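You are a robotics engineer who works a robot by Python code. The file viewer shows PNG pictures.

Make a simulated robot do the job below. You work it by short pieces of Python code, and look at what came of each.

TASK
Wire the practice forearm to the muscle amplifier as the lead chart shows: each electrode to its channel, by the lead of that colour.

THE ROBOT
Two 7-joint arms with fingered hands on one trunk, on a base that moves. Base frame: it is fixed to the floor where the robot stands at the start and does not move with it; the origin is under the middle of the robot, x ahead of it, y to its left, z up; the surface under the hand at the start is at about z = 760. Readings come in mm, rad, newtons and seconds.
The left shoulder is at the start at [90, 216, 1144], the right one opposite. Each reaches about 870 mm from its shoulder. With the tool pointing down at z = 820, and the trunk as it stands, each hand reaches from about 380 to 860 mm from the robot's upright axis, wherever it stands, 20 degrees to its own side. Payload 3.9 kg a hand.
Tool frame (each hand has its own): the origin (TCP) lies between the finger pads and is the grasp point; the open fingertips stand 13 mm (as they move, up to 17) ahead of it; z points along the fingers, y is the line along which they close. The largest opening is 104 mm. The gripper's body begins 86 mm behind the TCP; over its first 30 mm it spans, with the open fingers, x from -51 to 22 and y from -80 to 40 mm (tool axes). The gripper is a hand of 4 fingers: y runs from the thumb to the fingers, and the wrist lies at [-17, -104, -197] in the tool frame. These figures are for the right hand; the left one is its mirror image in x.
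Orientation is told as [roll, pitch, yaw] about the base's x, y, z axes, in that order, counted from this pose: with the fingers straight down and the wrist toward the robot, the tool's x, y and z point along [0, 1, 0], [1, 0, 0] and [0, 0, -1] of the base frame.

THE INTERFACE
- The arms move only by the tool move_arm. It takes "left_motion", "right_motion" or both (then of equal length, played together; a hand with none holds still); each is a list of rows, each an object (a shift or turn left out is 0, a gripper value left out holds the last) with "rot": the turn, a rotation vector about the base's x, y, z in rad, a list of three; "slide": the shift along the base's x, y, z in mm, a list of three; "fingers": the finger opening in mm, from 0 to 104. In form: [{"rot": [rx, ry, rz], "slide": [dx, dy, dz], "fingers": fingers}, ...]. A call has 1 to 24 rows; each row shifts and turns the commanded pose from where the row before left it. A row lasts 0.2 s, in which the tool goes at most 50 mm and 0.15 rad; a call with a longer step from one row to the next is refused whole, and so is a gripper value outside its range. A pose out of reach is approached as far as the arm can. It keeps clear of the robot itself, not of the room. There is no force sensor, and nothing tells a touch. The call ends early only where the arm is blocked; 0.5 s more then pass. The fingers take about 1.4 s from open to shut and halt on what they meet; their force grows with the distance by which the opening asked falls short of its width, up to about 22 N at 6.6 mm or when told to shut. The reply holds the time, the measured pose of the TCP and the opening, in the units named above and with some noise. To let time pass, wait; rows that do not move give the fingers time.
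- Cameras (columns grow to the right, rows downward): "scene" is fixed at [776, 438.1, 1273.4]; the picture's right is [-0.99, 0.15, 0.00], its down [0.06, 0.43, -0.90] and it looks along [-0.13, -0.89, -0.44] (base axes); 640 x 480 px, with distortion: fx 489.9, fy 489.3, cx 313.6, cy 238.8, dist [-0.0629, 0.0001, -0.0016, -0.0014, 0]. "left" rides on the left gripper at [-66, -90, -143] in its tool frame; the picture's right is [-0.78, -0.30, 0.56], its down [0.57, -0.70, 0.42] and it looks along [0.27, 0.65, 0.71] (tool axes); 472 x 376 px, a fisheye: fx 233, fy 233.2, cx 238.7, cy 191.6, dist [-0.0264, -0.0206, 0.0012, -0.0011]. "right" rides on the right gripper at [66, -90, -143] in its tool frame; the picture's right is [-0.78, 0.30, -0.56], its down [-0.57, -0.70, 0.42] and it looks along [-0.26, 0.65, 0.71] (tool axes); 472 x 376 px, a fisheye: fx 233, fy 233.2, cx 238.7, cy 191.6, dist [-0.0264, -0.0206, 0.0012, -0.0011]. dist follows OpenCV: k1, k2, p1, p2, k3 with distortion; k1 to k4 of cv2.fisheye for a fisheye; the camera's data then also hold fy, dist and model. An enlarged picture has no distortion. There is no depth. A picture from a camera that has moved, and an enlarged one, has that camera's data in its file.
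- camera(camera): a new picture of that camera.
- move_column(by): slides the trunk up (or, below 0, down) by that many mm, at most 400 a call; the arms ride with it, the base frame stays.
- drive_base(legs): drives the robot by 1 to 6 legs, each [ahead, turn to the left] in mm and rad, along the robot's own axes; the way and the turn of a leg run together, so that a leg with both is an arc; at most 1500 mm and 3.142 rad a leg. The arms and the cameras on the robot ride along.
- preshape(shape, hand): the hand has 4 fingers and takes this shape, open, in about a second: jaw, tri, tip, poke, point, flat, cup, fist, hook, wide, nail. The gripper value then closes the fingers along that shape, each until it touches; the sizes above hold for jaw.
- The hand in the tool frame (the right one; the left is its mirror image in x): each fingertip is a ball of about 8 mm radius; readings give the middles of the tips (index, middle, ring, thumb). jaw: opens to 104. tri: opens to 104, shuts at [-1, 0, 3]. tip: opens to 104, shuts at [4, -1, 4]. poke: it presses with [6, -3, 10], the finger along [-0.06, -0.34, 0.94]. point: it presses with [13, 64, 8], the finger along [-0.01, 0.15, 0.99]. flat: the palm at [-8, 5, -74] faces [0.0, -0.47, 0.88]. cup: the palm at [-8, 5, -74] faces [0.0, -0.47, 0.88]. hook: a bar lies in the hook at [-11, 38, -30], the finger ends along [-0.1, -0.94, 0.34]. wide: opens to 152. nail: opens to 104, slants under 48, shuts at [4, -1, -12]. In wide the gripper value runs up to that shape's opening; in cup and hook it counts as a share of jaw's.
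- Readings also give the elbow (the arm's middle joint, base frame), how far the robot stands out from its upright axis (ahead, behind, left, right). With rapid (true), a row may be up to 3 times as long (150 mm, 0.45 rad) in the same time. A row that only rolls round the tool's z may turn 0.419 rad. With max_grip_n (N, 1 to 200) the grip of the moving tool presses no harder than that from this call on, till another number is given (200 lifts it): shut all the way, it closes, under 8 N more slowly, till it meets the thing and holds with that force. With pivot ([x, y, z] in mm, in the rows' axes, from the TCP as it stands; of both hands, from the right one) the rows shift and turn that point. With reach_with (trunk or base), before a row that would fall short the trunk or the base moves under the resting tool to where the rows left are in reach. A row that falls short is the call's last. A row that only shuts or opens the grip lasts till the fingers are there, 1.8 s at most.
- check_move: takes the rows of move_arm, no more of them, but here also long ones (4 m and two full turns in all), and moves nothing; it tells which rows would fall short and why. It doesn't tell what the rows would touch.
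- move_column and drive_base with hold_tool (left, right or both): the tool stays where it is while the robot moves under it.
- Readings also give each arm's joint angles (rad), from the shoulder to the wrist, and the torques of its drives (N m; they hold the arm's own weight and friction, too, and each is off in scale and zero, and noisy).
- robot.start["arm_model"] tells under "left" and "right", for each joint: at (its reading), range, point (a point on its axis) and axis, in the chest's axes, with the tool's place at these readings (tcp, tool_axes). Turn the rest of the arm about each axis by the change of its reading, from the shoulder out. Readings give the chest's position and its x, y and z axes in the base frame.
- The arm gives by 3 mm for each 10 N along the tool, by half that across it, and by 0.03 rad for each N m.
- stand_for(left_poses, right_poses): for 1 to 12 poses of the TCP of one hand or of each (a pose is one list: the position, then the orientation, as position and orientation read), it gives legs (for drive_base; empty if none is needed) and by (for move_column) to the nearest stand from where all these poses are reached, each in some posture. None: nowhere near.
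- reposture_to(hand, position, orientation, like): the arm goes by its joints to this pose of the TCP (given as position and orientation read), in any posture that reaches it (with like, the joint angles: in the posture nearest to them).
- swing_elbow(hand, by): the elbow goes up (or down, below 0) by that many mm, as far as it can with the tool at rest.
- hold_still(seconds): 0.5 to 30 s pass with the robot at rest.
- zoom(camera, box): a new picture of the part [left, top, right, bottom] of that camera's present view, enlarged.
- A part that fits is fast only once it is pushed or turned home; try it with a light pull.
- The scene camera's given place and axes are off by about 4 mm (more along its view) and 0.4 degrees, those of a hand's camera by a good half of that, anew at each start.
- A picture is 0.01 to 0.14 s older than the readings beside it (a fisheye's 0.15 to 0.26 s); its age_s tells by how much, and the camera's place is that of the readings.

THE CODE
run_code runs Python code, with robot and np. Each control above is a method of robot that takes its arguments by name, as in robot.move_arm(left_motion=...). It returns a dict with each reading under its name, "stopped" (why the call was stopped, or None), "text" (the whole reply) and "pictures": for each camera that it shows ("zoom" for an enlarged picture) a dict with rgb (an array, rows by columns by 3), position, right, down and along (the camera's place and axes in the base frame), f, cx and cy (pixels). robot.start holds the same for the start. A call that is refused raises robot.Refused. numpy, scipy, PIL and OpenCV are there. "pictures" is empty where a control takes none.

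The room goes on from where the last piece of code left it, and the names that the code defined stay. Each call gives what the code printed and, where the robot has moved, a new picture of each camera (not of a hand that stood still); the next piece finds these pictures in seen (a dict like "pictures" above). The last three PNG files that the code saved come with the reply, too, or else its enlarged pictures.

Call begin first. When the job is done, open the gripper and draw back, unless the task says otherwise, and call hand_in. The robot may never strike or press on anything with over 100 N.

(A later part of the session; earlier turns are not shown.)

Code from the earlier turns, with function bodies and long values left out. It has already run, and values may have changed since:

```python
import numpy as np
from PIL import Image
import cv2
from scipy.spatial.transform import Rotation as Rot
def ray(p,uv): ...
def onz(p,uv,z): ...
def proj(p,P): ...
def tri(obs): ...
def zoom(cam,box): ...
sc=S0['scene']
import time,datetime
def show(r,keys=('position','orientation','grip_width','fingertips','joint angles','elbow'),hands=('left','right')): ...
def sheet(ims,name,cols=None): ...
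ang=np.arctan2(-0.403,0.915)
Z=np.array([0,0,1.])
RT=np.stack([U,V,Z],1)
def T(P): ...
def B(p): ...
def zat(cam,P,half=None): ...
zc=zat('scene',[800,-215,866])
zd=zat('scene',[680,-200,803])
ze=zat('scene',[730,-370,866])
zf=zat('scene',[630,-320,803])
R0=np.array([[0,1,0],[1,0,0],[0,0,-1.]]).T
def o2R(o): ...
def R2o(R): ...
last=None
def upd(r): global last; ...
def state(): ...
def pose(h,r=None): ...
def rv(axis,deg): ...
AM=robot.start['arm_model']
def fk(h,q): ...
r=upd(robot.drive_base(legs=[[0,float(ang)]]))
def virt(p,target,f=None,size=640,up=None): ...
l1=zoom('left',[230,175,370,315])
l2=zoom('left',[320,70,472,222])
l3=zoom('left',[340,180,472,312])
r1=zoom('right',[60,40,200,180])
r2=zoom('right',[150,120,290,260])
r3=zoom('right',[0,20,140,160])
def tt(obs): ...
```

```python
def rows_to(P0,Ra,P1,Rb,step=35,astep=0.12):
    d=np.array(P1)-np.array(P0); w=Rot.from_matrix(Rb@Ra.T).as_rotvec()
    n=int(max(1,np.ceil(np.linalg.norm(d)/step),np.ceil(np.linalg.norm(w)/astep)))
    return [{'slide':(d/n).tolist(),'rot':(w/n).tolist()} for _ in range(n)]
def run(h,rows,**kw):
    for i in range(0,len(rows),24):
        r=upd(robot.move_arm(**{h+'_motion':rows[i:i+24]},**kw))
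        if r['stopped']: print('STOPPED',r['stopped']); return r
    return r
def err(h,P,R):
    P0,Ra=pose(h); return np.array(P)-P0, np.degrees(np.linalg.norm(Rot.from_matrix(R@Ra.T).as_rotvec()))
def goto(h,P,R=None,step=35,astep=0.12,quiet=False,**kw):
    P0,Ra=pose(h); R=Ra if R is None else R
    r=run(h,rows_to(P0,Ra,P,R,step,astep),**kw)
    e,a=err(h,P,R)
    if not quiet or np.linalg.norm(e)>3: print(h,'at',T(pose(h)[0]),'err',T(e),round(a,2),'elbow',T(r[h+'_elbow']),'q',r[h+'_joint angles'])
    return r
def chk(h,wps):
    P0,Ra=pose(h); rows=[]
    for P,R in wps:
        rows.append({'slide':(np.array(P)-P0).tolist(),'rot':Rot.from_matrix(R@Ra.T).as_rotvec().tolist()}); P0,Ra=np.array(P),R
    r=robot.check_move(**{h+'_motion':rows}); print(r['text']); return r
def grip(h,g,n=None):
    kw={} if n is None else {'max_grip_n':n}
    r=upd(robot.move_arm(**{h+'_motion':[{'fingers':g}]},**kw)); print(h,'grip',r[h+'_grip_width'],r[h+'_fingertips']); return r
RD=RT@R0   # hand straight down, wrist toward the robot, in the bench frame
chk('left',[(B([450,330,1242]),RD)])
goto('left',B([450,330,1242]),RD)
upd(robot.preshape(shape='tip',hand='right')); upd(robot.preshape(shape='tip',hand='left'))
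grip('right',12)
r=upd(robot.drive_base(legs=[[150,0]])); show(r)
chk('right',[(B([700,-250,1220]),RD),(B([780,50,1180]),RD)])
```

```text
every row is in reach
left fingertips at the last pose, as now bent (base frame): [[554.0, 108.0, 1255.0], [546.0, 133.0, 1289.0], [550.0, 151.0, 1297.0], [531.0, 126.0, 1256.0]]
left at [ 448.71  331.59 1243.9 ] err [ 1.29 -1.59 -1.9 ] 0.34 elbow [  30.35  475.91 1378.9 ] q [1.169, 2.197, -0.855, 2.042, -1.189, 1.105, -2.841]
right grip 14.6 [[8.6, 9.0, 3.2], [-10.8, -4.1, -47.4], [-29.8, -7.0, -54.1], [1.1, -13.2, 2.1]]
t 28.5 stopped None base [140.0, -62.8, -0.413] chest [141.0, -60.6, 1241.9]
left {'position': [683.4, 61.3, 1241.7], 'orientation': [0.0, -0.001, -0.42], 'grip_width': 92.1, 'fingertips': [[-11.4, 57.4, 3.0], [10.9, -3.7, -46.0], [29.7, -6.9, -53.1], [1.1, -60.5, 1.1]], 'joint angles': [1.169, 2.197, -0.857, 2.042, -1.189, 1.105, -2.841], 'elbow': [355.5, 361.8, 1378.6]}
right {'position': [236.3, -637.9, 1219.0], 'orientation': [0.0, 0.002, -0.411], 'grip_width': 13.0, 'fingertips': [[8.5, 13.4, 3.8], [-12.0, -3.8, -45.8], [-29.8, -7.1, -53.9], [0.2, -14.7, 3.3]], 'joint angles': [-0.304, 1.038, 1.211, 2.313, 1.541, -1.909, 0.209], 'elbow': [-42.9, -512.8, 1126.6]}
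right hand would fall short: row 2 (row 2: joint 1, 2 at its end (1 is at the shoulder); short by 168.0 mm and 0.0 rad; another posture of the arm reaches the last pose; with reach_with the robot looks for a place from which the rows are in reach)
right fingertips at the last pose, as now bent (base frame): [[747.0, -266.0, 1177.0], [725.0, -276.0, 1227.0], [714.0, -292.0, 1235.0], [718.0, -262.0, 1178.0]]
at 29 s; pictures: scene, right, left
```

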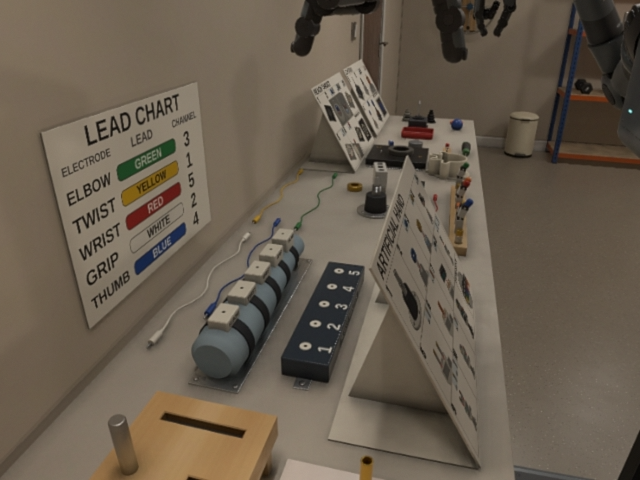

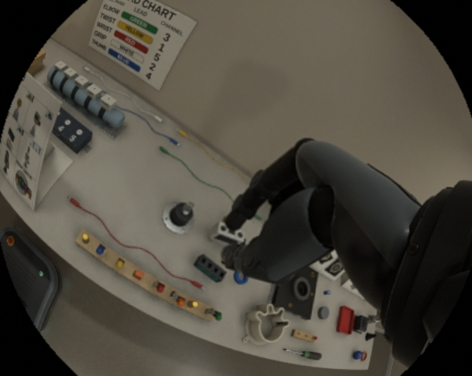

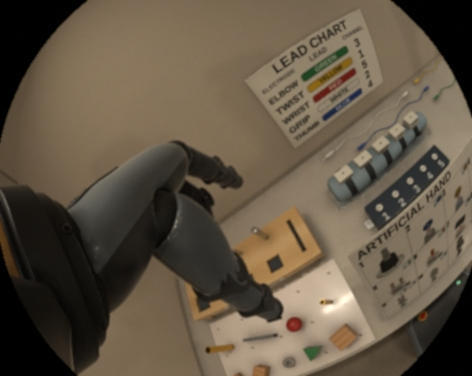

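```python
from scipy.optimize import least_squares
def chest(r=None):
    r=r or last
    return np.array(r['chest position'],float),np.array(r['chest axes'],float).T
def _rod(a,t):
    K=np.array([[0,-a[2],a[1]],[a[2],0,-a[0]],[-a[1],a[0],0]]); return np.eye(3)+np.sin(t)*K+(1-np.cos(t))*K@K
_M={h:dict(p=np.array(AM[h]['point']),a=np.array(AM[h]['axis'])/np.linalg.norm(AM[h]['axis'],axis=1)[:,None],at=np.array(AM[h]['at']),tcp=np.array(AM[h]['tcp']),ax=np.array(AM[h]['tool_axes']).T,rng=np.array(AM[h]['range'])) for h in AM}
def fkw(h,q,ch=None):
    c,C=ch or chest(); m=_M[h]; Rr=C.copy(); t=c.copy(); pts=[];axs=[]
    for i in range(7):
        p=m['p'][i]; pts.append(Rr@p+t); axs.append(Rr@m['a'][i])
        Ri=_rod(m['a'][i],q[i]-m['at'][i]); t=Rr@(p-Ri@p)+t; Rr=Rr@Ri
    return Rr@m['tcp']+t,Rr@m['ax'],np.array(pts),np.array(axs)
def ik(h,P,R,q0,ch=None,up=0.0,mid=0.3,it=120):
    m=_M[h]; q=np.array(q0,float); lo,hi=m['rng'][:,0]+0.05,m['rng'][:,1]-0.05; cm=(lo+hi)/2; hw=(hi-lo)/2
    for k in range(it):
        p,Rr,pts,axs=fkw(h,q,ch)
        e=np.r_[(P-p)/300,Rot.from_matrix(R@Rr.T).as_rotvec()]
        J=np.vstack([np.cross(axs,p-pts).T/300,axs.T])
        Jp=J.T@np.linalg.inv(J@J.T+1e-4*np.eye(6)); dq=Jp@e
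        if k<it-15:
            g=-mid*((q-cm)/hw)**5/hw
            ge=np.zeros(7); ge[:3]=np.cross(axs[:3],pts[3]-pts[:3])[:,2]/300
            dq+=(np.eye(7)-Jp@J)@(g+up*ge)*0.5
        n=np.abs(dq).max(); 
        if n>0.3: dq*=0.3/n
        q=np.clip(q+dq,lo,hi)
        if n<1e-4: break
    p,Rr,pts,axs=fkw(h,q,ch)
    return q,np.linalg.norm(P-p)+300*np.linalg.norm(Rot.from_matrix(R@Rr.T).as_rotvec())
def sbox(p,lo,hi):
    d=np.maximum(np.array(lo)-p,p-np.array(hi)); return np.linalg.norm(np.maximum(d,0),axis=1)+np.minimum(d.max(1),0)
def sseg(p,a,b,r):
    a=np.array(a,float);b=np.array(b,float);t=np.clip((p-a)@(b-a)/((b-a)@(b-a)),0,1); return np.linalg.norm(p-a-t[:,None]*(b-a),axis=1)-r
EXTRA={}
def obst(p):
    o={}
    o['table']=sbox(p,[405,-2000,720],[1008,800,760]); o['wall']=1006-p[:,0]
    e=np.array([144,263.]);L=np.linalg.norm(e);e/=L; s=(p[:,[0,2]]-[453,762])@e; n=(p[:,[0,2]]-[453,762])@[-e[1],e[0]]
    o['poster']=sbox(np.c_[s,p[:,1],n],[0,-147,-5],[L,275,2])
    o['gusset']=np.minimum(sseg(p,[635,195,762],[545,195,930],4),sseg(p,[635,-65,762],[545,-65,930],4))
    o['amp']=sbox(p,[658,-128,760],[732,179,801])
    o['arm']=sseg(p,[820,-115,812],[820,190,812],41)
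    o['elec']=sbox(p,[803,-127,840],[836,200,864])
    o['knob']=np.minimum(sseg(p,[700,-502,760],[700,-502,795],30),sseg(p,[705,-500,760],[705,-500,850],12))
    o['wblk']=sbox(p,[680,-680,760],[740,-570,845]); o['bblk']=sbox(p,[590,-700,760],[640,-590,795])
    o['ring']=sseg(p,[796,-652,765],[796,-652,766],20)
    o['rack']=sbox(p,[468,-780,760],[507,-290,850])
    o['wood']=sbox(p,[690,330,760],[900,650,910])
    o['post2']=sbox(p,[825,-1250,760],[1005,-790,1030])
    for k,f in EXTRA.items(): o[k]=f(p)
    return o
def line(a,b,r,n=None):
    a=np.array(a,float);b=np.array(b,float); n=n or int(np.linalg.norm(b-a)/(0.7*r))+2
    return [np.r_[a+(b-a)*t,r] for t in np.linspace(0,1,n)]
def armsph(h,q,ch=None):
    p,Rr,pts,axs=fkw(h,q,ch); w=p+Rr@np.array([-17 if h=='right' else 17,-104,-197.])
    return np.array(line(pts[1],pts[3],60)+line(pts[3],w,52))
def clear(S,skip=()):
    o=obst(S[:,:3]@RT); return sorted([(round(float((v-S[:,3]).min()),1),k) for k,v in o.items() if k not in skip])[:3]
QN={'right':[0.8,0.8,0,1.5,1.0,-1.0,0.2],'left':[0.8,0.8,0,1.5,1.0,-1.0,0.2]}
for h,P in (('right',[760,-30,1130]),('left',[480,450,1200])):
  rng=np.random.default_rng(0); out=[]
  for k in range(14):
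    m=_M[h]; q,e=ik(h,B(P),RD,rng.uniform(m['rng'][:,0],m['rng'][:,1])*0.7,up=0.1)
    if e<1: print(h,q,T(fkw(h,q)[2][3]),clear(armsph(h,q)))
```

```text
right [ 2.04  0.93 -1.83  1.58 -1.6   1.01 -2.01] [ 470.03 -320.55 1415.17] [(255.1, 'poster'), (298.0, 'wall'), (356.6, 'gusset')]
right [ 1.33  0.85 -1.07  1.93  0.95 -1.53  1.31] [ 500.55 -352.97 1248.36] [(215.6, 'poster'), (298.0, 'wall'), (327.3, 'gusset')]
right [ 2.14  0.9  -1.96  1.58 -1.51  0.93 -2.02] [ 462.36 -307.98 1434.59] [(255.1, 'poster'), (298.0, 'wall'), (356.6, 'gusset')]
right [ 2.12  0.95 -1.95  1.97  1.34 -0.96  1.56] [ 459.62 -321.4  1429.77] [(255.1, 'poster'), (298.0, 'wall'), (356.6, 'gusset')]
left [ 2.59  0.21  1.96  2.13 -1.79 -1.32 -1.73] [ 394.94  144.09 1509.55] [(381.2, 'poster'), (403.7, 'gusset'), (485.9, 'table')]
left [-0.87  1.14  1.42  2.44  1.7  -1.47  0.3 ] [  77.25  479.75 1208.72] [(387.9, 'poster'), (401.6, 'gusset'), (467.5, 'table')]
left [-0.87  1.14  1.42  2.44  1.7  -1.47  0.3 ] [  77.24  479.74 1208.73] [(387.9, 'poster'), (401.6, 'gusset'), (467.5, 'table')]
at 29 s; pictures: none, as the robot has not moved
```

```python
def repo(h,P,R,like=None):
    kw={} if like is None else {'like':[float(x) for x in like]}
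    r=upd(robot.reposture_to(hand=h,position=[float(x) for x in P],orientation=[float(x) for x in R2o(R)],**kw))
    e,a=err(h,P,R); print(h,'repo',r['stopped'],T(pose(h)[0]),'err',T(e),round(a,2),'elbow',T(r[h+'_elbow']),'q',r[h+'_joint angles']); return r
RLP=rv(Z,20)@RD
q,e=ik('left',B([470,440,1200]),RLP,[-0.305,1.037,1.211,2.314,1.539,-1.911,0.208]); print(q,e)
repo('left',B([470,440,1200]),RLP,q)
bg=zoom('scene',[150,0,430,210])
q,e=ik('right',B([780,0,1110]),RD,[1.33,0.85,-1.07,1.93,0.95,-1.53,1.31]); print(q,e,clear(armsph('right',q)))
repo('right',B([760,-30,1160]),RD,q)
```

```text
[-0.72  1.09  1.33  2.46  1.47 -1.68  0.7 ] 73.63082321565034
Traceback (most recent call last):
  File "code11", line 8, in <module>
    repo('left',B([470,440,1200]),RLP,q)
    ~~~~^^^^^^^^^^^^^^^^^^^^^^^^^^^^^^^^
  File "code11", line 4, in repo
    r=upd(robot.reposture_to(hand=h,position=[float(x) for x in P],orientation=[float(x) for x in R2o(R)],**kw))
          ~~~~~~~~~~~~~~~~~~^^^^^^^^^^^^^^^^^^^^^^^^^^^^^^^^^^^^^^^^^^^^^^^^^^^^^^^^^^^^^^^^^^^^^^^^^^^^^^^^^^^
Refused: it found no way there; nothing moved
at 31 s; pictures: scene
```

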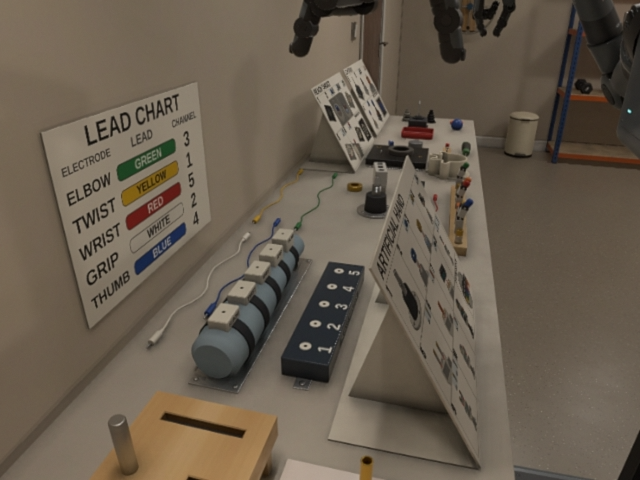

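```python
qm=[-0.305,1.037,1.211,2.314,1.539,-1.911,0.208]
p,Rr,pts,_=fkw('left',qm); print(T(p),R2o(Rr),T(pts[3]))
for P,Rq in ((p,Rr),(B([560,450,1180]),RD),(B([620,400,1180]),RD),(B([650,330,1160]),RD)):
    q,e=ik('left',P,Rq,qm); print(q,e)
    try:
        repo('left',P,Rq,q); break
    except robot.Refused as ex: print(ex)
bg=zoom('scene',[150,0,430,210])
q,e=ik('right',B([760,-30,1160]),RD,[1.33,0.85,-1.07,1.93,0.95,-1.53,1.31]); print(q,e,clear(armsph('right',q)))
repo('right',B([760,-30,1160]),RD,q)
```

```text
[ 469.57  492.9  1218.64] [ 0.    0.   -0.41] [ 166.45  485.7  1125.28]
[-0.65  1.12  1.36  2.31  1.67 -1.67  0.2 ] 0.0036769145414670247
left repo None [ 469.1   494.43 1218.2 ] err [ 0.46 -1.53  0.44] 0.16 elbow [  81.22  480.72 1207.4 ] q [-0.841, 1.148, 1.443, 2.297, 1.724, -1.538, 0.183]
[ 1.64  0.97 -1.35  1.93  1.17 -1.36  1.39] 1.7412245922809247e-07 [(270.7, 'poster'), (298.0, 'wall'), (374.9, 'gusset')]
right repo None [ 759.27  -29.67 1158.9 ] err [ 0.73 -0.33  1.1 ] 0.35 elbow [ 488.23 -358.52 1322.5 ] q [1.611, 0.955, -1.302, 1.92, 1.161, -1.386, 1.365]
at 46 s; pictures: scene, right, left, 065_zoom.png
```

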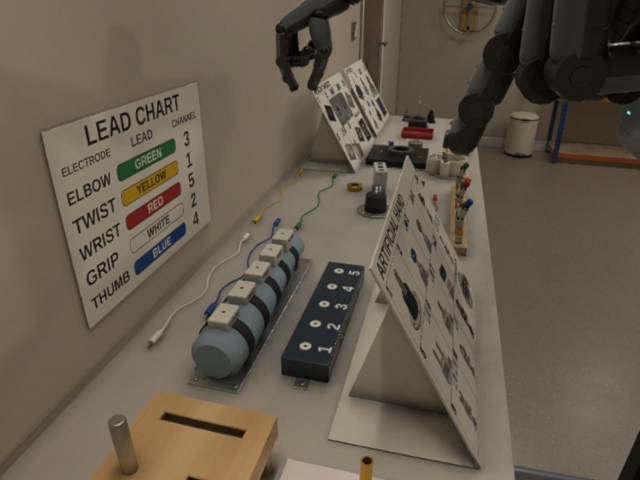

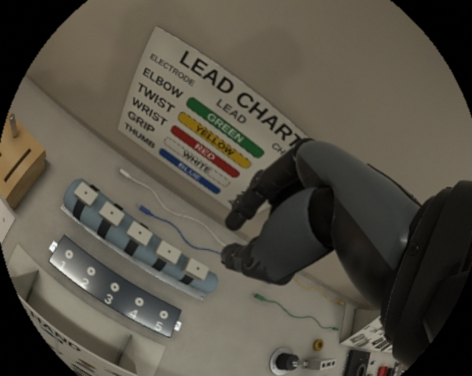

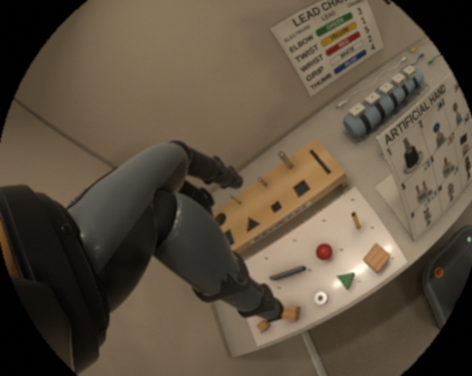

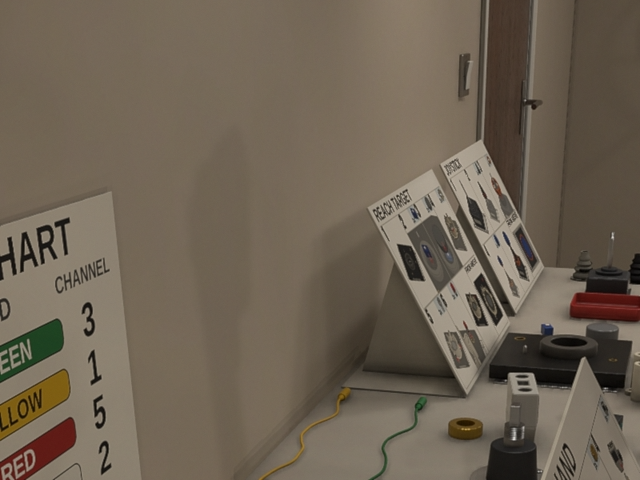

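```python
CAL=[]
c1=zoom('right',[45,160,225,340]); CAL.append(c1)
def safe(h,P,R,q0=None,**kw):
    q,e=ik(h,P,R,q0 if q0 is not None else last[h+'_joint angles'],mid=0.1)
    print('plan',q,round(e,2),clear(armsph(h,q))); return q
P=B([800,20,1050])
safe('right',P,RD)
goto('right',P,RD)
HV=[]
def handview():
    state(); P,R=pose('right')
    zb=zat('scene',P+R@[0,-40,-90],half=140); zs=zat('scene',P+R@[0,0,-25],half=53)
    HV.append((P,R,zb,zs,last['right_fingertips'])); return zb,zs
handview()
for yaw in (45,80):
    R=rv(Z,yaw)@RD; safe('right',P,R); chk('right',[(P,R)])
sheet([c1,HV[0][2],HV[0][3]],'a.png',2)
```

```text
plan [ 1.51  0.7  -1.45  1.68  0.96 -1.24  1.44] 0.0 [(180.9, 'poster'), (258.0, 'wall'), (283.7, 'gusset')]
right at [ 800.86   20.55 1051.8 ] err [-0.86 -0.55 -1.8 ] 0.3 elbow [ 517.97 -298.77 1272.1 ] q [1.504, 0.698, -1.442, 1.676, 0.96, -1.251, 1.442]
plan [ 1.45  0.81 -1.36  1.63  1.35 -0.85  0.44] 0.0 [(184.6, 'poster'), (215.5, 'wall'), (299.8, 'gusset')]
every row is in reach
right fingertips at the last pose, as now bent (base frame): [[750.0, -293.0, 1044.0], [742.0, -316.0, 1095.0], [746.0, -335.0, 1103.0], [727.0, -310.0, 1045.0]]
plan [ 1.4   0.67 -1.16  1.31  1.84 -1.06 -0.56] 0.0 [(155.3, 'wall'), (183.2, 'poster'), (305.4, 'gusset')]
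every row is in reach
right fingertips at the last pose, as now bent (base frame): [[742.0, -290.0, 1044.0], [749.0, -313.0, 1095.0], [762.0, -327.0, 1103.0], [733.0, -317.0, 1045.0]]
at 52 s; pictures: scene, right, a.png
```

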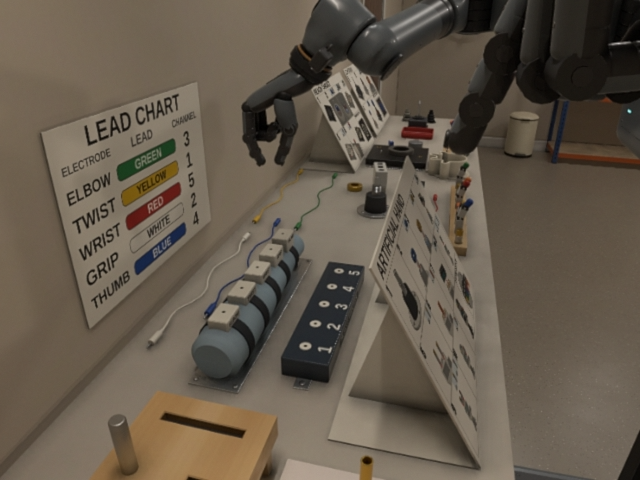

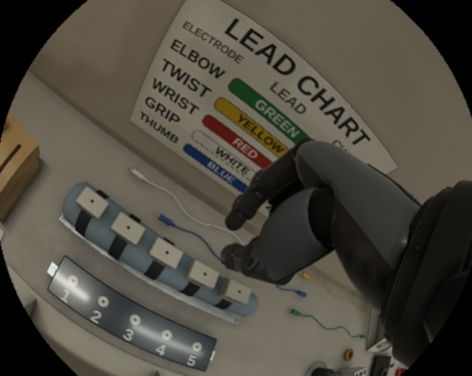

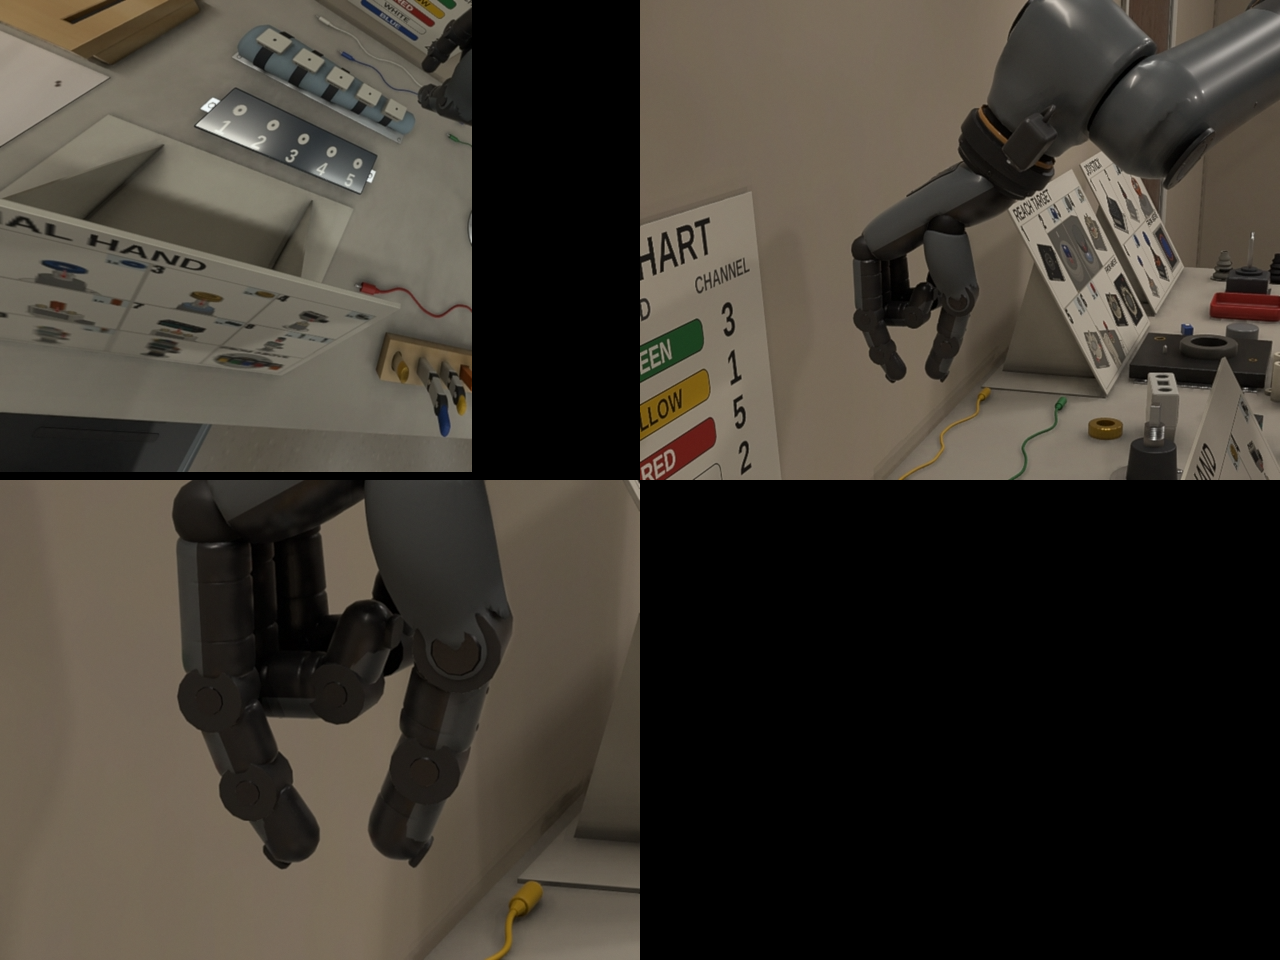

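```python
def tocam(p,P):
    v=np.array(P)-p['position']; return np.array([v@p['right'],v@p['down'],v@p['along']])
def look(cam,P,mm=60,size=480,up=None):
    """enlarged, re-aimed picture of about +-mm round the point P"""
    p=robot.camera(camera=cam)['pictures'][cam]
    d=np.linalg.norm(np.array(P)-p['position']); u=proj(p,P)
    W,H=(640,480) if cam=='scene' else (472,376)
    c=tocam(p,P); k=1.0 if cam=='scene' else 1.0/(c[2]/np.linalg.norm(c))**0.8
    hh=max(40.0,p['f']*mm/d*k); hh=min(hh,H/2-1); hw=hh*(4/3 if cam=='scene' else 1)
    x=np.clip(u[0],hw,W-hw); y=np.clip(u[1],hh,H-hh)
    z=zoom(cam,[x-hw,y-hh,x+hw,y+hh])
    v=virt(z,P,f=size/2*d/mm,size=size,up=up); v['cam']=cam; v['raw']=z
    if cam!='scene': v['pose']=pose(cam)
    return v
JA={'ELBOW':[819,174,864],'TWIST':[819,106,864],'WRIST':[819,38,864],'GRIP':[819,-30,864],'THUMB':[819,-98,864],1:[705,142,801],2:[705,83,801],3:[705,24,801],4:[705,-35,801],5:[705,-94,801]}
P=B([800,20,1050])
ims=[]
for yaw in (75,-25):
    R=rv(Z,yaw)@RD; goto('right',P,R); zb,zs=handview(); ims+=[zb,zs]
sheet(ims,'a.png',2)
```

```text
right at [ 800.93   20.14 1049.  ] err [-0.93 -0.14  1.  ] 0.3 elbow [ 515.78 -309.67 1251.5 ] q [1.405, 0.7, -1.197, 1.372, 1.791, -0.997, -0.435]
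right at [ 802.34   20.65 1050.6 ] err [-2.34 -0.65 -0.6 ] 0.33 elbow [ 533.78 -258.26 1276.3 ] q [1.573, 0.557, -1.48, 1.55, 1.012, -1.511, 1.81]
at 65 s; pictures: scene, right, a.png
```

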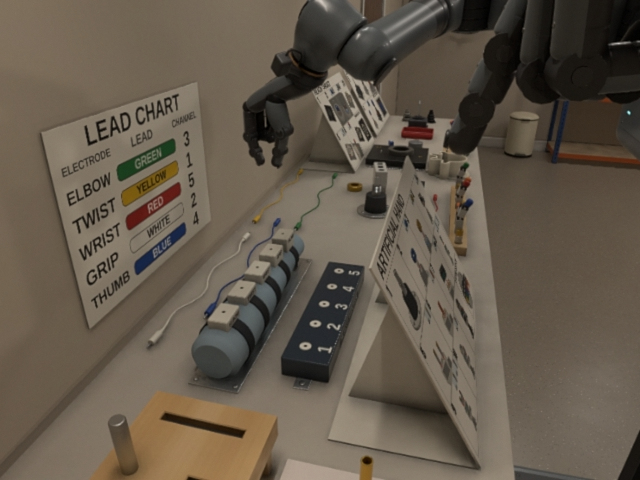

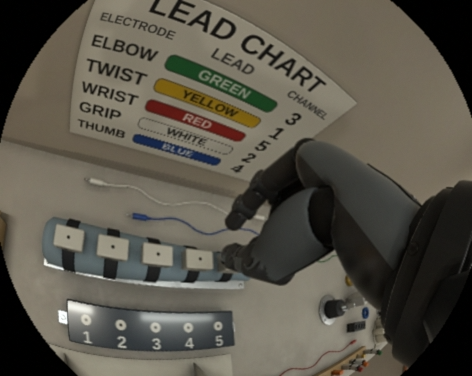

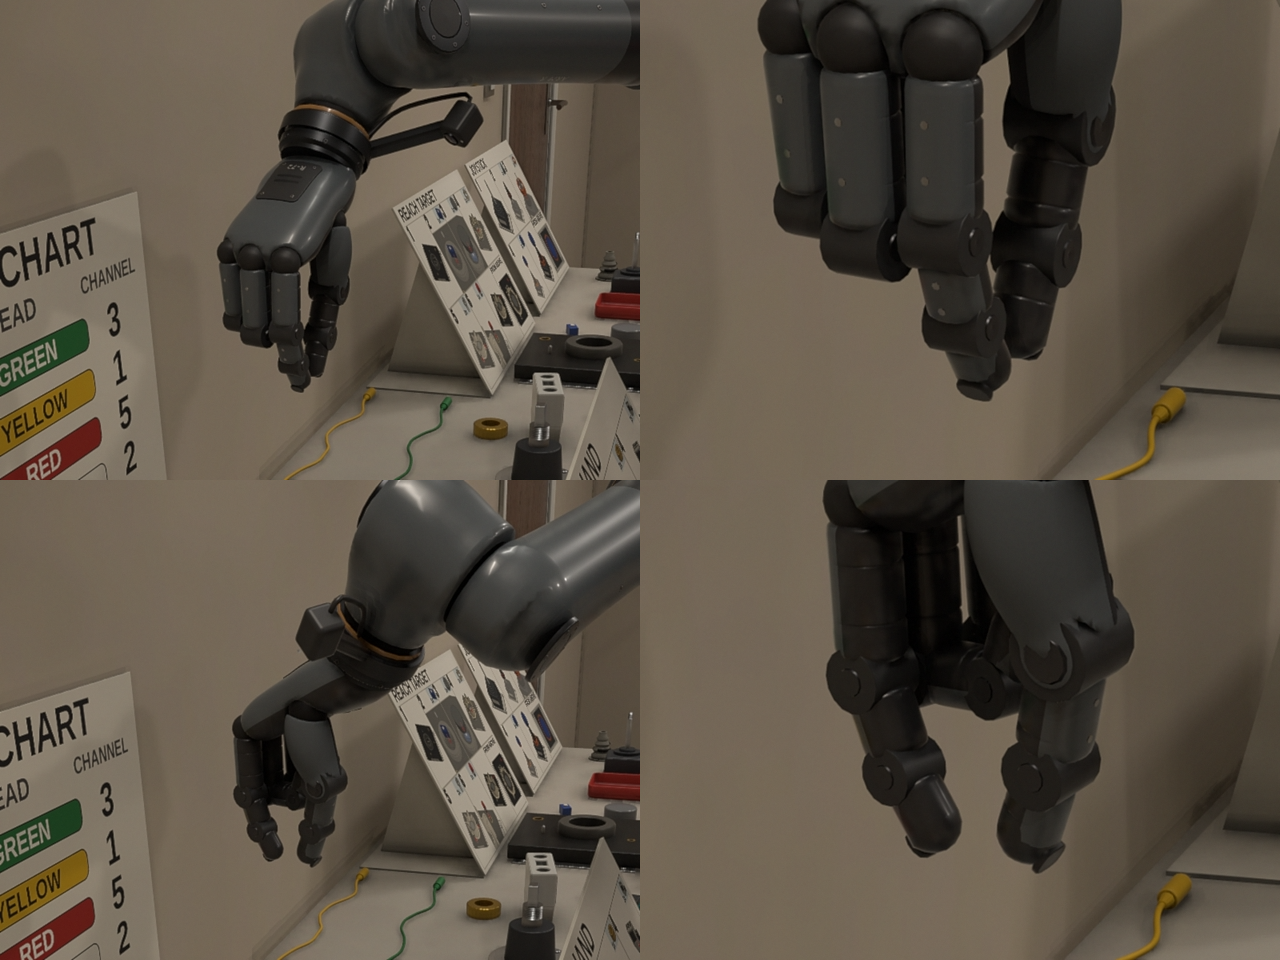

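```python
def intool(p,P,R,off=np.zeros(3)):
    q=dict(p); q['position']=R.T@(np.array(p['position'])+off-P)
    for k in ('right','down','along'): q[k]=R.T@np.array(p[k])
    return q
L={'itip':[(292,354),(342,365),(293,347)],'ttip':[(397,350),(382,330),(386,356)],'idip':[(258,306),(320,325),(260,292)],'ipip':[(220,215),(303,240),(232,202)],'imcp':[(208,30),(302,42),None],
   'tip_':[(426,288),(397,245),(410,290)],'tmp':[(455,160),(418,120),(430,165)]}
for P,R,zb,zs,ft in HV: print(ft, proj(zs,P+R@ft[0]),proj(zs,P+R@ft[3]))
def f(off):
    return np.concatenate([proj(zs,P+R@np.array(ft[j])-off)-L[n][i] for i,(P,R,zb,zs,ft) in enumerate(HV) for n,j in (('itip',0),('ttip',3))]+[off*0.1])
s=least_squares(f,np.zeros(3)); off=s.x; print(off,s.fun)
for n,o in L.items():
    print(n,tri([(intool(HV[i][3],HV[i][0],HV[i][1],off),uv) for i,uv in enumerate(o) if uv]))
print('cam',tri([(intool(HV[i][2],HV[i][0],HV[i][1],off),uv) for i,uv in enumerate([(390,140),(463,121),(322,148)])]))
p1=intool(HV[1][3],HV[1][0],HV[1][1],off)
for n,uv,y in (('mmcp',(214,36),30),('rmcp',(150,22),26),('mpip',(222,248),33),('rpip',(165,205),28)):
    o,d=ray(p1,uv); print(n,o+d*(y-o[1])/d[1])
p0=intool(HV[0][3],HV[0][0],HV[0][1],off)
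o,d=ray(p0,(345,208)); print('mdip',o+d*(-11-o[0])/d[0])
```

```text
[[8.5, 13.4, 3.8], [-12.0, -3.8, -45.8], [-29.8, -7.1, -53.9], [0.2, -14.7, 3.3]] [268.15 355.64] [380.49 353.56]
[[8.5, 13.4, 3.8], [-12.0, -3.8, -45.8], [-29.8, -7.1, -53.9], [0.2, -14.7, 3.3]] [319.99 368.32] [356.61 333.9 ]
[[8.5, 13.4, 3.8], [-12.0, -3.8, -45.8], [-29.8, -7.1, -53.9], [0.2, -14.7, 3.3]] [264.45 348.25] [363.77 360.08]
[ 7.54 27.52  7.88] [ 1.16 -1.11  4.37  0.89  1.6  -0.48 -3.84  1.46 -3.19 -1.53 -0.18  0.82  0.75  2.75  0.79]
itip (array([ 7.86, 13.47,  4.23]), array([0.5 , 0.25, 0.45]))
ttip (array([  1.14, -14.65,   2.78]), array([0.8 , 0.33, 0.77]))
idip (array([ 8.81, 23.12, -9.12]), array([0.65, 0.47, 0.4 ]))
ipip (array([ 10.38,  31.23, -33.38]), array([0.48, 0.72, 0.54]))
imcp (array([ 12.79,  30.93, -83.02]), array([1.01, 1.01]))
tip_ (array([  0.93, -23.89, -16.89]), array([2.23, 1.79, 0.98]))
tmp (array([  2.1 , -33.15, -50.92]), array([1.51, 0.58, 1.43]))
cam (array([  72.53, -102.94, -162.35]), array([1.62, 0.74, 1.47]))
mmcp [-15.4  30.  -82.5]
rmcp [-38.96  26.   -82.98]
mpip [-14.44  33.   -29.05]
rpip [-36.42  28.   -36.33]
mdip [-11.     4.28 -31.73]
at 65 s; pictures: none, as the robot has not moved
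```

```python
from scipy import ndimage as ndi
def findhole(v,mm):
    g=v['rgb'].astype(float).mean(2); n=g.shape[0]; s=n/2/mm
    inner=ndi.gaussian_filter(g,1.0*s); ringmin=ndi.grey_closing(ndi.gaussian_filter(g,0.4*s),size=(int(8*s),int(8*s)))
    sc_=(ringmin-inner)
    yy,xx=np.mgrid[:n,:n]; sc2=sc_*np.exp(-((xx-n/2)**2+(yy-n/2)**2)/(2*(12*s)**2))
    y,x=np.unravel_index(np.argmax(sc2),g.shape)
    bgv=ringmin[y,x]; lo=ndi.gaussian_filter(g,0.3*s)[y,x]
    m=(g<(bgv+lo)/2)&((xx-x)**2+(yy-y)**2<(4*s)**2)
    lab,_=ndi.label(m); m=lab==lab[y,x]
    if lab[y,x]==0: return None
    m=ndi.binary_fill_holes(m)
    return np.array([xx[m].mean(),yy[m].mean()]),bgv-lo,m.sum()/s**2
OBS=[]
def survey(cam,keys=None):
    ims=[]
    for k in keys or JA:
        P=B(JA[k]); v=look(cam,P,mm=18,size=180); res=findhole(v,18); im=v['rgb'].copy()
        if res is not None and res[1]>45 and 3<res[2]<22 and np.linalg.norm(res[0]-90)<60:
            OBS.append((cam,k,v,res[0])); cv2.circle(im,tuple(int(round(a)) for a in res[0]),16,(255,0,0),1)
        ims.append(im)
    return ims
t0=time.time()
ims=survey('scene')+survey('right')
for Pp,Rq in (([800,120,1000],RD),([780,-60,1000],rv(Z,25)@RD),([850,-40,980],rv(Z,-15)@RD),([740,-200,1000],rv(Z,60)@RD)):
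    safe('right',B(Pp),Rq); goto('right',B(Pp),Rq); state(); ims+=survey('right')
sheet(ims,'a.png',10); print(time.time()-t0)
```

```text
plan [ 1.53  0.35 -1.52  1.36  0.93 -1.21  1.52] 0.0 [(140.3, 'poster'), (243.1, 'gusset'), (258.0, 'wall')]
right at [800.55 119.74 999.9 ] err [-0.55  0.26  0.1 ] 0.39 elbow [ 534.72 -202.33 1244.6 ] q [1.532, 0.349, -1.532, 1.361, 0.937, -1.208, 1.518]
plan [ 1.35  1.01 -1.48  1.87  0.98 -0.85  0.97] 0.0 [(141.0, 'poster'), (254.0, 'gusset'), (261.1, 'wall')]
right at [ 778.35  -58.86 1000.3 ] err [ 1.65 -1.14 -0.3 ] 0.55 elbow [ 478.58 -386.48 1275.8 ] q [1.417, 1.021, -1.559, 1.873, 1.004, -0.801, 0.995]
plan [ 1.4   0.64 -1.51  1.45  0.87 -1.22  1.57] 0.0 [(132.3, 'poster'), (208.9, 'wall'), (243.1, 'gusset')]
right at [851.22 -39.22 981.  ] err [-1.22 -0.78 -1.  ] 0.27 elbow [ 520.24 -289.79 1243.3 ] q [1.435, 0.646, -1.553, 1.463, 0.902, -1.194, 1.595]
plan [ 1.32  1.37 -1.42  1.86  1.92 -0.72 -0.44] 0.0 [(200.3, 'poster'), (251.3, 'wall'), (332.2, 'gusset')]
right at [ 740.83 -199.19  997.8 ] err [-0.83 -0.81  2.2 ] 0.44 elbow [ 401.99 -456.71 1297.2 ] q [1.36, 1.381, -1.471, 1.864, 1.943, -0.696, -0.447]
213.74588012695312
at 113 s; pictures: scene, right, a.png
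```

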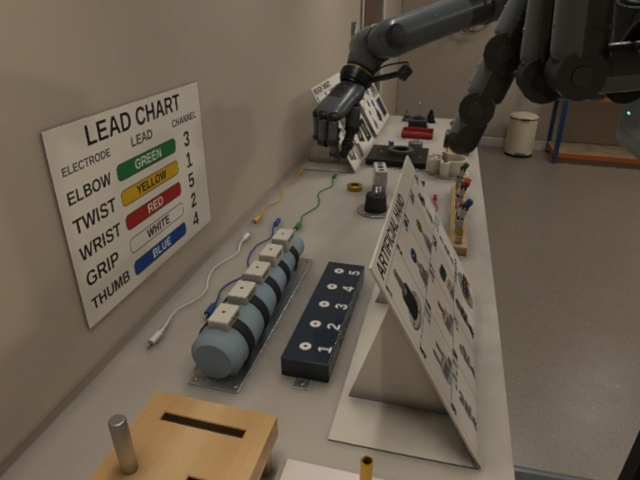

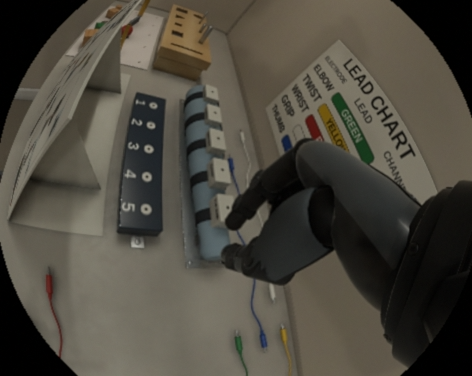

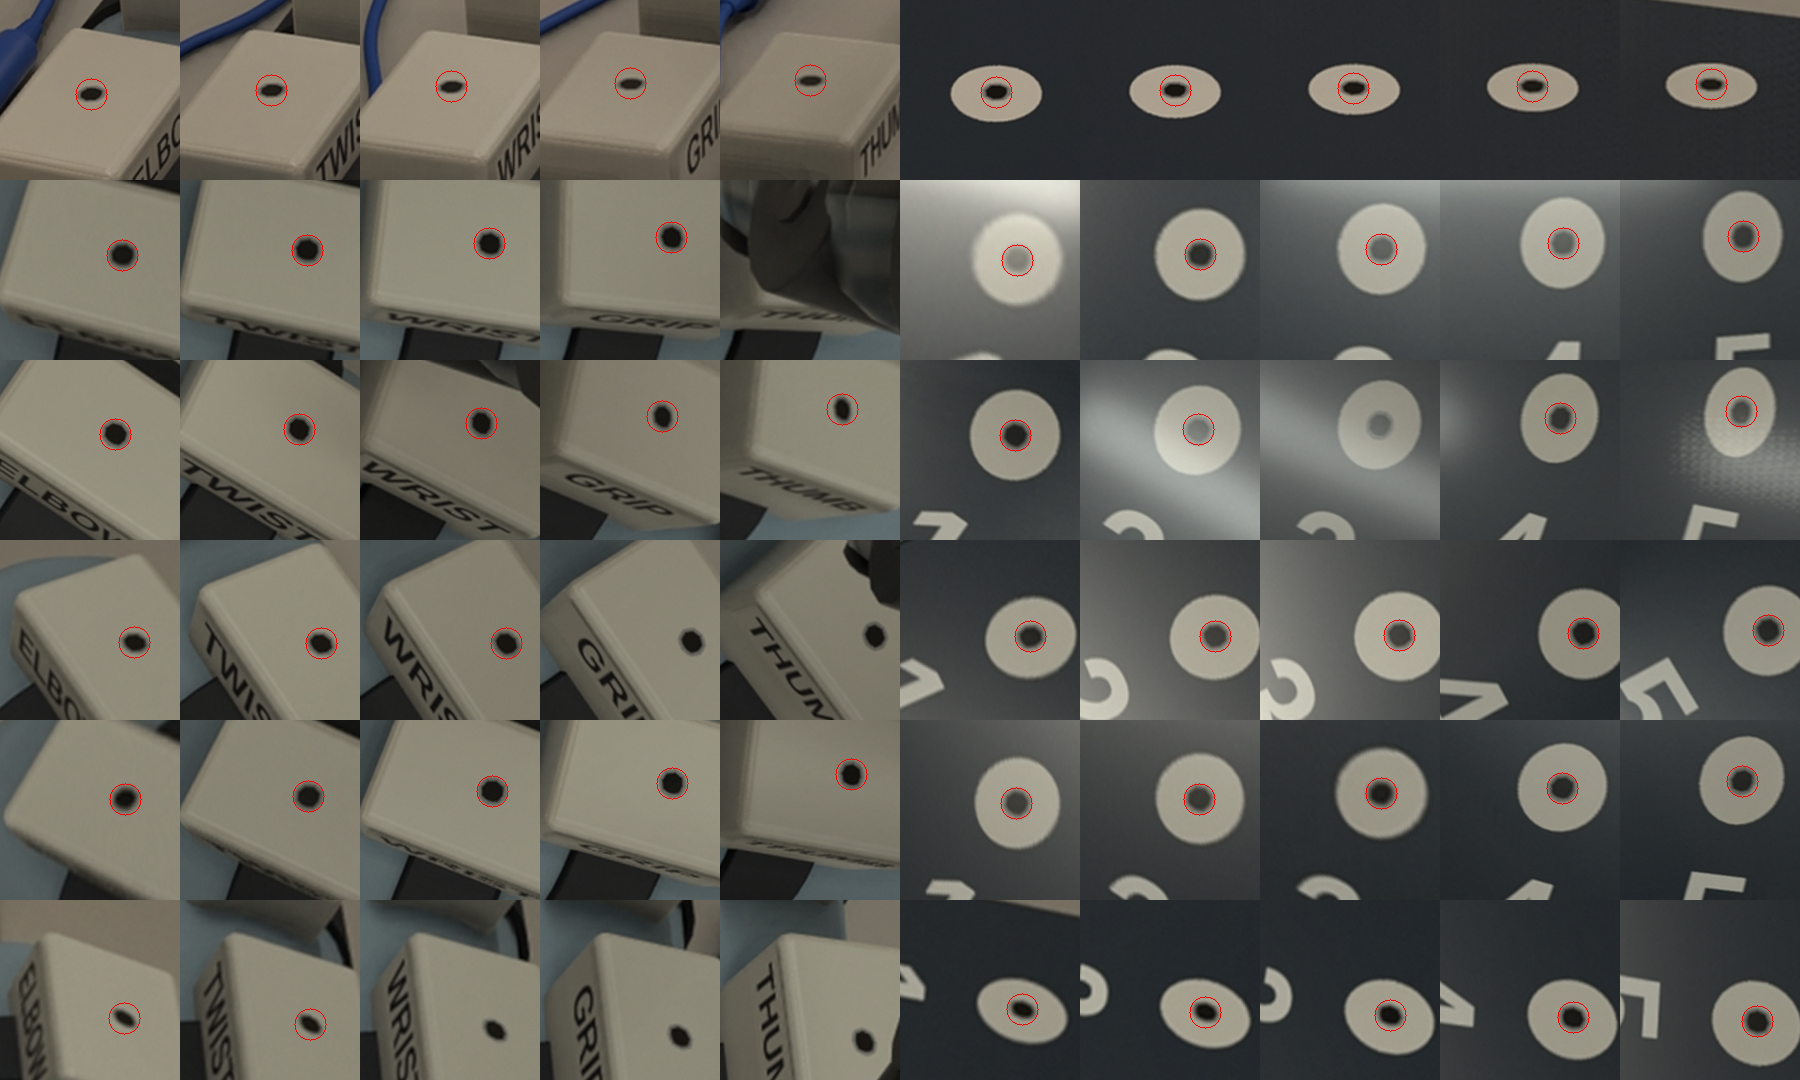

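```python
CE={'scene':np.zeros(6),'right':np.zeros(6),'left':np.zeros(6)}
def corr(v,ce):
    raw=v.get('raw',v); A=np.stack([raw['right'],raw['down'],raw['along']],1)
    dR=Rot.from_rotvec(A@ce[3:]/1000).as_matrix(); q=dict(v)
    q['position']=np.array(v['position'])+A@ce[:3]
    for k in ('right','down','along'): q[k]=dR@np.array(v[k])
    return q
def pj(p,P):
    c=tocam(p,P); return np.array([p['cx'],p['cy']])+p['f']*c[:2]/c[2]
keys=list(JA)
def fit(OBS,cams=('scene','right')):
    def f(x):
        ce={c:x[6*i:6*i+6] for i,c in enumerate(cams)}; J=x[6*len(cams):].reshape(-1,3); res=[]
        for cam,k,v,uv in OBS:
            p=corr(v,ce[cam]); P=B(J[keys.index(k)]); d=np.linalg.norm(P-p['position'])
            res.append((pj(p,P)-uv)*d/p['f']/(0.15 if cam=='scene' else 0.4))
        for c in cams: res.append(ce[c]/(np.array([4,4,8,7,7,7]) if c=='scene' else np.array([2.5,2.5,4,4,4,4])))
        return np.concatenate(res)
    s=least_squares(f,np.r_[np.zeros(6*len(cams)),np.array([JA[k] for k in keys],float).ravel()],loss='soft_l1')
    return s
s=fit(OBS); x=s.x; print(x[:6],x[6:12]); J=x[12:].reshape(-1,3)
for k,j in zip(keys,J): print(k,j)
print((s.fun[:2*len(OBS)].reshape(-1,2)*0.4).round(1).T)
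```

```text
[-2.29 -0.16 -8.16 -3.68 -3.79 -0.84] [-1.11 -1.04 -0.74 -2.79 -9.42  7.66]
ELBOW [825.83 175.56 858.1 ]
TWIST [826.46 105.27 858.02]
WRIST [827.14  35.08 857.96]
GRIP [827.55 -34.41 858.26]
THUMB [ 827.94 -103.84  858.6 ]
1 [708.46 144.43 796.03]
2 [709.08  84.23 795.95]
3 [709.66  23.96 795.83]
4 [710.23 -36.19 795.8 ]
5 [710.87 -96.56 795.57]
[[-0.  -0.  -0.   0.  -0.   0.  -0.   0.   0.1 -0.  -0.5 -0.6 -0.6 -1.  -0.3 -0.4 -0.3 -0.4 -0.2  0.3  0.3  0.3  0.1  0.2  0.1 -0.   0.2  0.3 -0.5
  -0.6 -0.7 -0.5 -0.6 -0.6 -0.7 -0.7  1.2  1.3  0.9  0.4 -0.1  1.5  1.4  1.4  1.2  1.2  0.3 -0.   0.2  0.3  0.1  0.2  0.1]
 [ 0.  -0.   0.  -0.   0.  -0.  -0.  -0.   0.   0.   0.1  0.   0.   0.1 -0.   0.  -0.   0.   0.1 -0.1 -0.   0.1  0.1  0.3 -0.1  0.2  0.3  0.4 -0.1
   0.  -0.   0.  -0.1 -0.1 -0.2 -0.2  0.4  0.  -0.2 -0.3 -0.2  0.1  0.  -0.1 -0.3 -0.5 -0.  -0.  -0.1  0.1  0.1  0.1  0. ]]
at 113 s; pictures: none, as the robot has not moved
```

```python
CE['scene']=x[:6].copy(); CE['right']=x[6:12].copy()
for k,j in zip(keys,J): JA[k]=j.tolist()
_cam0={c:robot.camera(camera=c)['pictures'][c] for c in ('scene','right','left')}
_cam0={c:(v if c=='scene' else intool(v,*pose(c))) for c,v in _cam0.items()}
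def campred(cam):
    v=dict(_cam0[cam])
    if cam!='scene':
        P,R=pose(cam); v['position']=P+R@v['position']
        for k in ('right','down','along'): v[k]=R@v[k]
    return corr(v,CE[cam])
def look(cam,P,mm=60,size=480,up=None):
    p=campred(cam); P=np.array(P,float)
    d=np.linalg.norm(P-p['position']); u=proj(p,P)
    W,H=(640,480) if cam=='scene' else (472,376)
    c=tocam(p,P); k=1.0 if cam=='scene' else 1.0/(c[2]/np.linalg.norm(c))**0.8
    hh=max(40.0,p['f']*mm/d*k); hh=min(hh,H/2-1); hw=hh*(4/3 if cam=='scene' else 1)
    x=np.clip(u[0],hw,W-hw); y=np.clip(u[1],hh,H-hh)
    z0=zoom(cam,[x-hw,y-hh,x+hw,y+hh]); z=corr(z0,CE[cam])
    v=virt(z,P,f=size/2*d/mm,size=size,up=up); v['cam']=cam; v['raw']=z
    if cam!='scene': v['pose']=pose(cam)
    return v
def handsph(h,g=12):
    o=(g-12)/2
    it=[8.5,13.5+o,3.8];idp=[8.8,23+o*0.9,-9];ip=[10.4,31+o*0.55,-33];im=[12.8,31,-83]
    S=line(idp,ip,10)+line(ip,im,11)
    S+=line([-13,31,-83],[-13,33,-30],10.5)+line([-13,33,-30],[-11,4,-31],10)+line([-11,4,-31],[-12,-4,-46],8)
    S+=line([-38,26,-83],[-36,28,-36],10.5)+line([-36,28,-36],[-32,0,-38],10)
    tt_=[0.3,-14.7-o,3.2];ti=[1,-24-o*0.8,-17];tm=[2,-33-o*0.45,-51]
    S+=line(ti,tm,11)+line(tm,[2,-20,-88],16)
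    for xx in (8,-13,-34): S+=line([xx,22,-88],[-17+(xx+13)*0.8,-45,-125],16)
    S+=line([-17,-57,-135],[-17,-68,-149],37)+line([-17,-85,-172],[-17,-104,-197],52)
    S+=line([20,-62,-140],[66,-95,-152],9)+[np.array([71,-99,-156,23.])]
    tips=line(it,idp,8)+line(tt_,ti,8)
    S=np.array(S);tips=np.array(tips)
    if h=='left': S[:,0]*=-1; tips[:,0]*=-1
    return S,tips
def place(S,P,R): return np.c_[S[:,:3]@R.T+P,S[:,3]]
def armsph(h,q,ch=None):
    p,Rr,pts,axs=fkw(h,q,ch); w=p+Rr@np.array([-17 if h=='right' else 17,-104,-197.])
    sg=SG6[h]; e=w+sg*85*axs[5]
    return np.array(line(pts[1],pts[3],60)+line(pts[3],pts[4],55)+line(pts[4],e,46))
SG6={'right':1,'left':1}
for h in SG6:
    m=_M[h]; w=m['tcp']+m['ax']@np.array([-17 if h=='right' else 17,-104,-197.]); print(h,w,(m['p'][4]-w)@m['a'][5],np.linalg.norm(np.cross(m['p'][4]-w,m['a'][4])),(m['p'][5]-w)@m['a'][5])
im=seen['scene']['rgb'].copy(); p=campred('scene'); im=cv2.resize(im,None,fx=2,fy=2,interpolation=cv2.INTER_CUBIC)
for S,col in ((place(np.vstack(handsph('right')),*pose('right')),(0,255,0)),(armsph('right',last['right_joint angles']),(255,0,0))):
    for s_ in S:
        u=proj(p,s_[:3])*2; cv2.circle(im,(int(u[0]),int(u[1])),int(2*p['f']*s_[3]/tocam(p,s_[:3])[2]),col,1)
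Image.fromarray(im[:400,500:]).save('b.png')
v1=look('scene',B([880,-335,764]),mm=60); v2=look('right',B([880,-335,764]),mm=60)
sheet([v1,v2],'a.png')
```

```text
right [ 213.96 -506.74  174.68] -61.81030355500436 61.810237992545005 -0.27446940754671384
left [496.87 -59.69 137.69] 60.962353924092305 60.95494361988737 -0.6380968058864269
at 116 s; pictures: b.png, a.png
```

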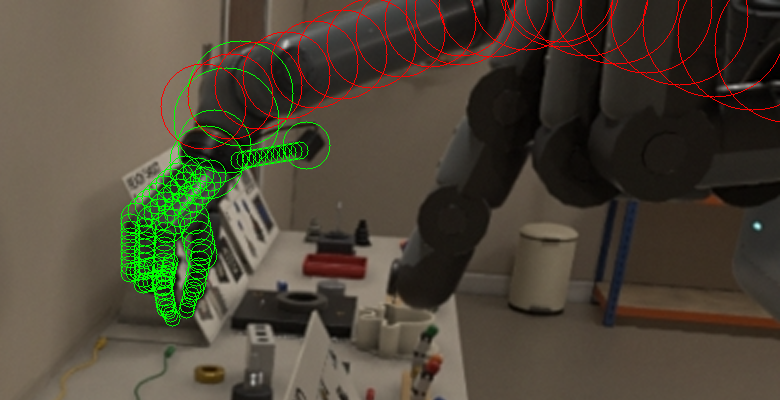

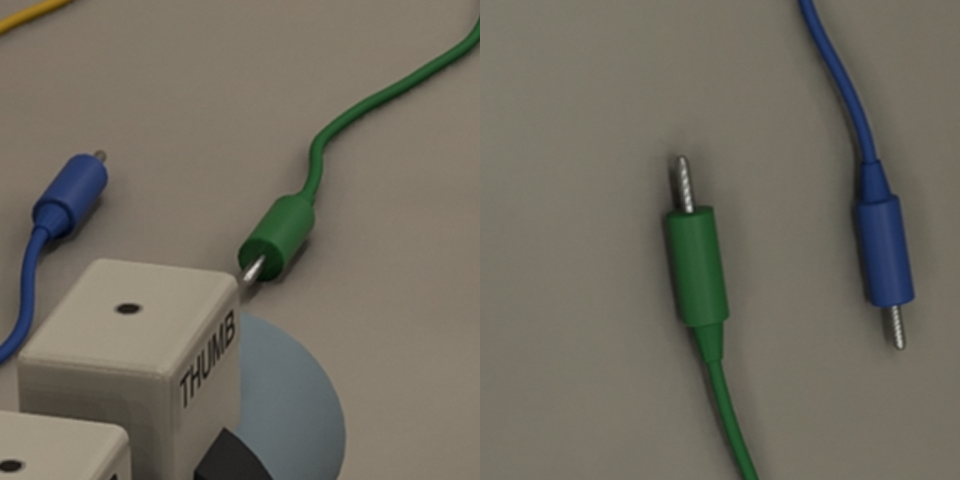

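```python
SG6={'right':-1,'left':1}
def armsph(h,q,ch=None):
    p,Rr,pts,axs=fkw(h,q,ch); w=p+Rr@np.array([-17 if h=='right' else 17,-104,-197.])
    e=w+SG6[h]*66*axs[5]
    return np.array(line(pts[1],pts[3],60)+line(pts[3],pts[4],52)+line(pts[4],e,48))
print('face',tt([(v1,(260,260)),(v2,(210,212))]))
print('relief end',tt([(v1,(311,190)),(v2,(232,359))]))
print('blue tip',tt([(v1,(101,154)),(v2,(421,346))]))
print('blue relief end',tt([(v1,(41,234)),(v2,(391,162))]))
for n,uv in dict(tip=(202,156),face=(210,210),rear=(228,323)).items(): print(n,T(onz(v2,uv,763)))
```

```text
face (array([ 872.29, -326.11,  763.67]), array([0.37, 0.37]))
relief end (array([ 870.16, -363.01,  766.9 ]), array([0.29, 0.29]))
blue tip (array([ 931.71, -376.91,  764.02]), array([0.49, 0.49]))
blue relief end (array([ 929.94, -325.83,  763.98]), array([0.47, 0.47]))
tip [ 873.32 -312.16  763.  ]
face [ 873.23 -325.8   763.  ]
rear [ 873.4  -354.97  763.  ]
at 116 s; pictures: none, as the robot has not moved
```

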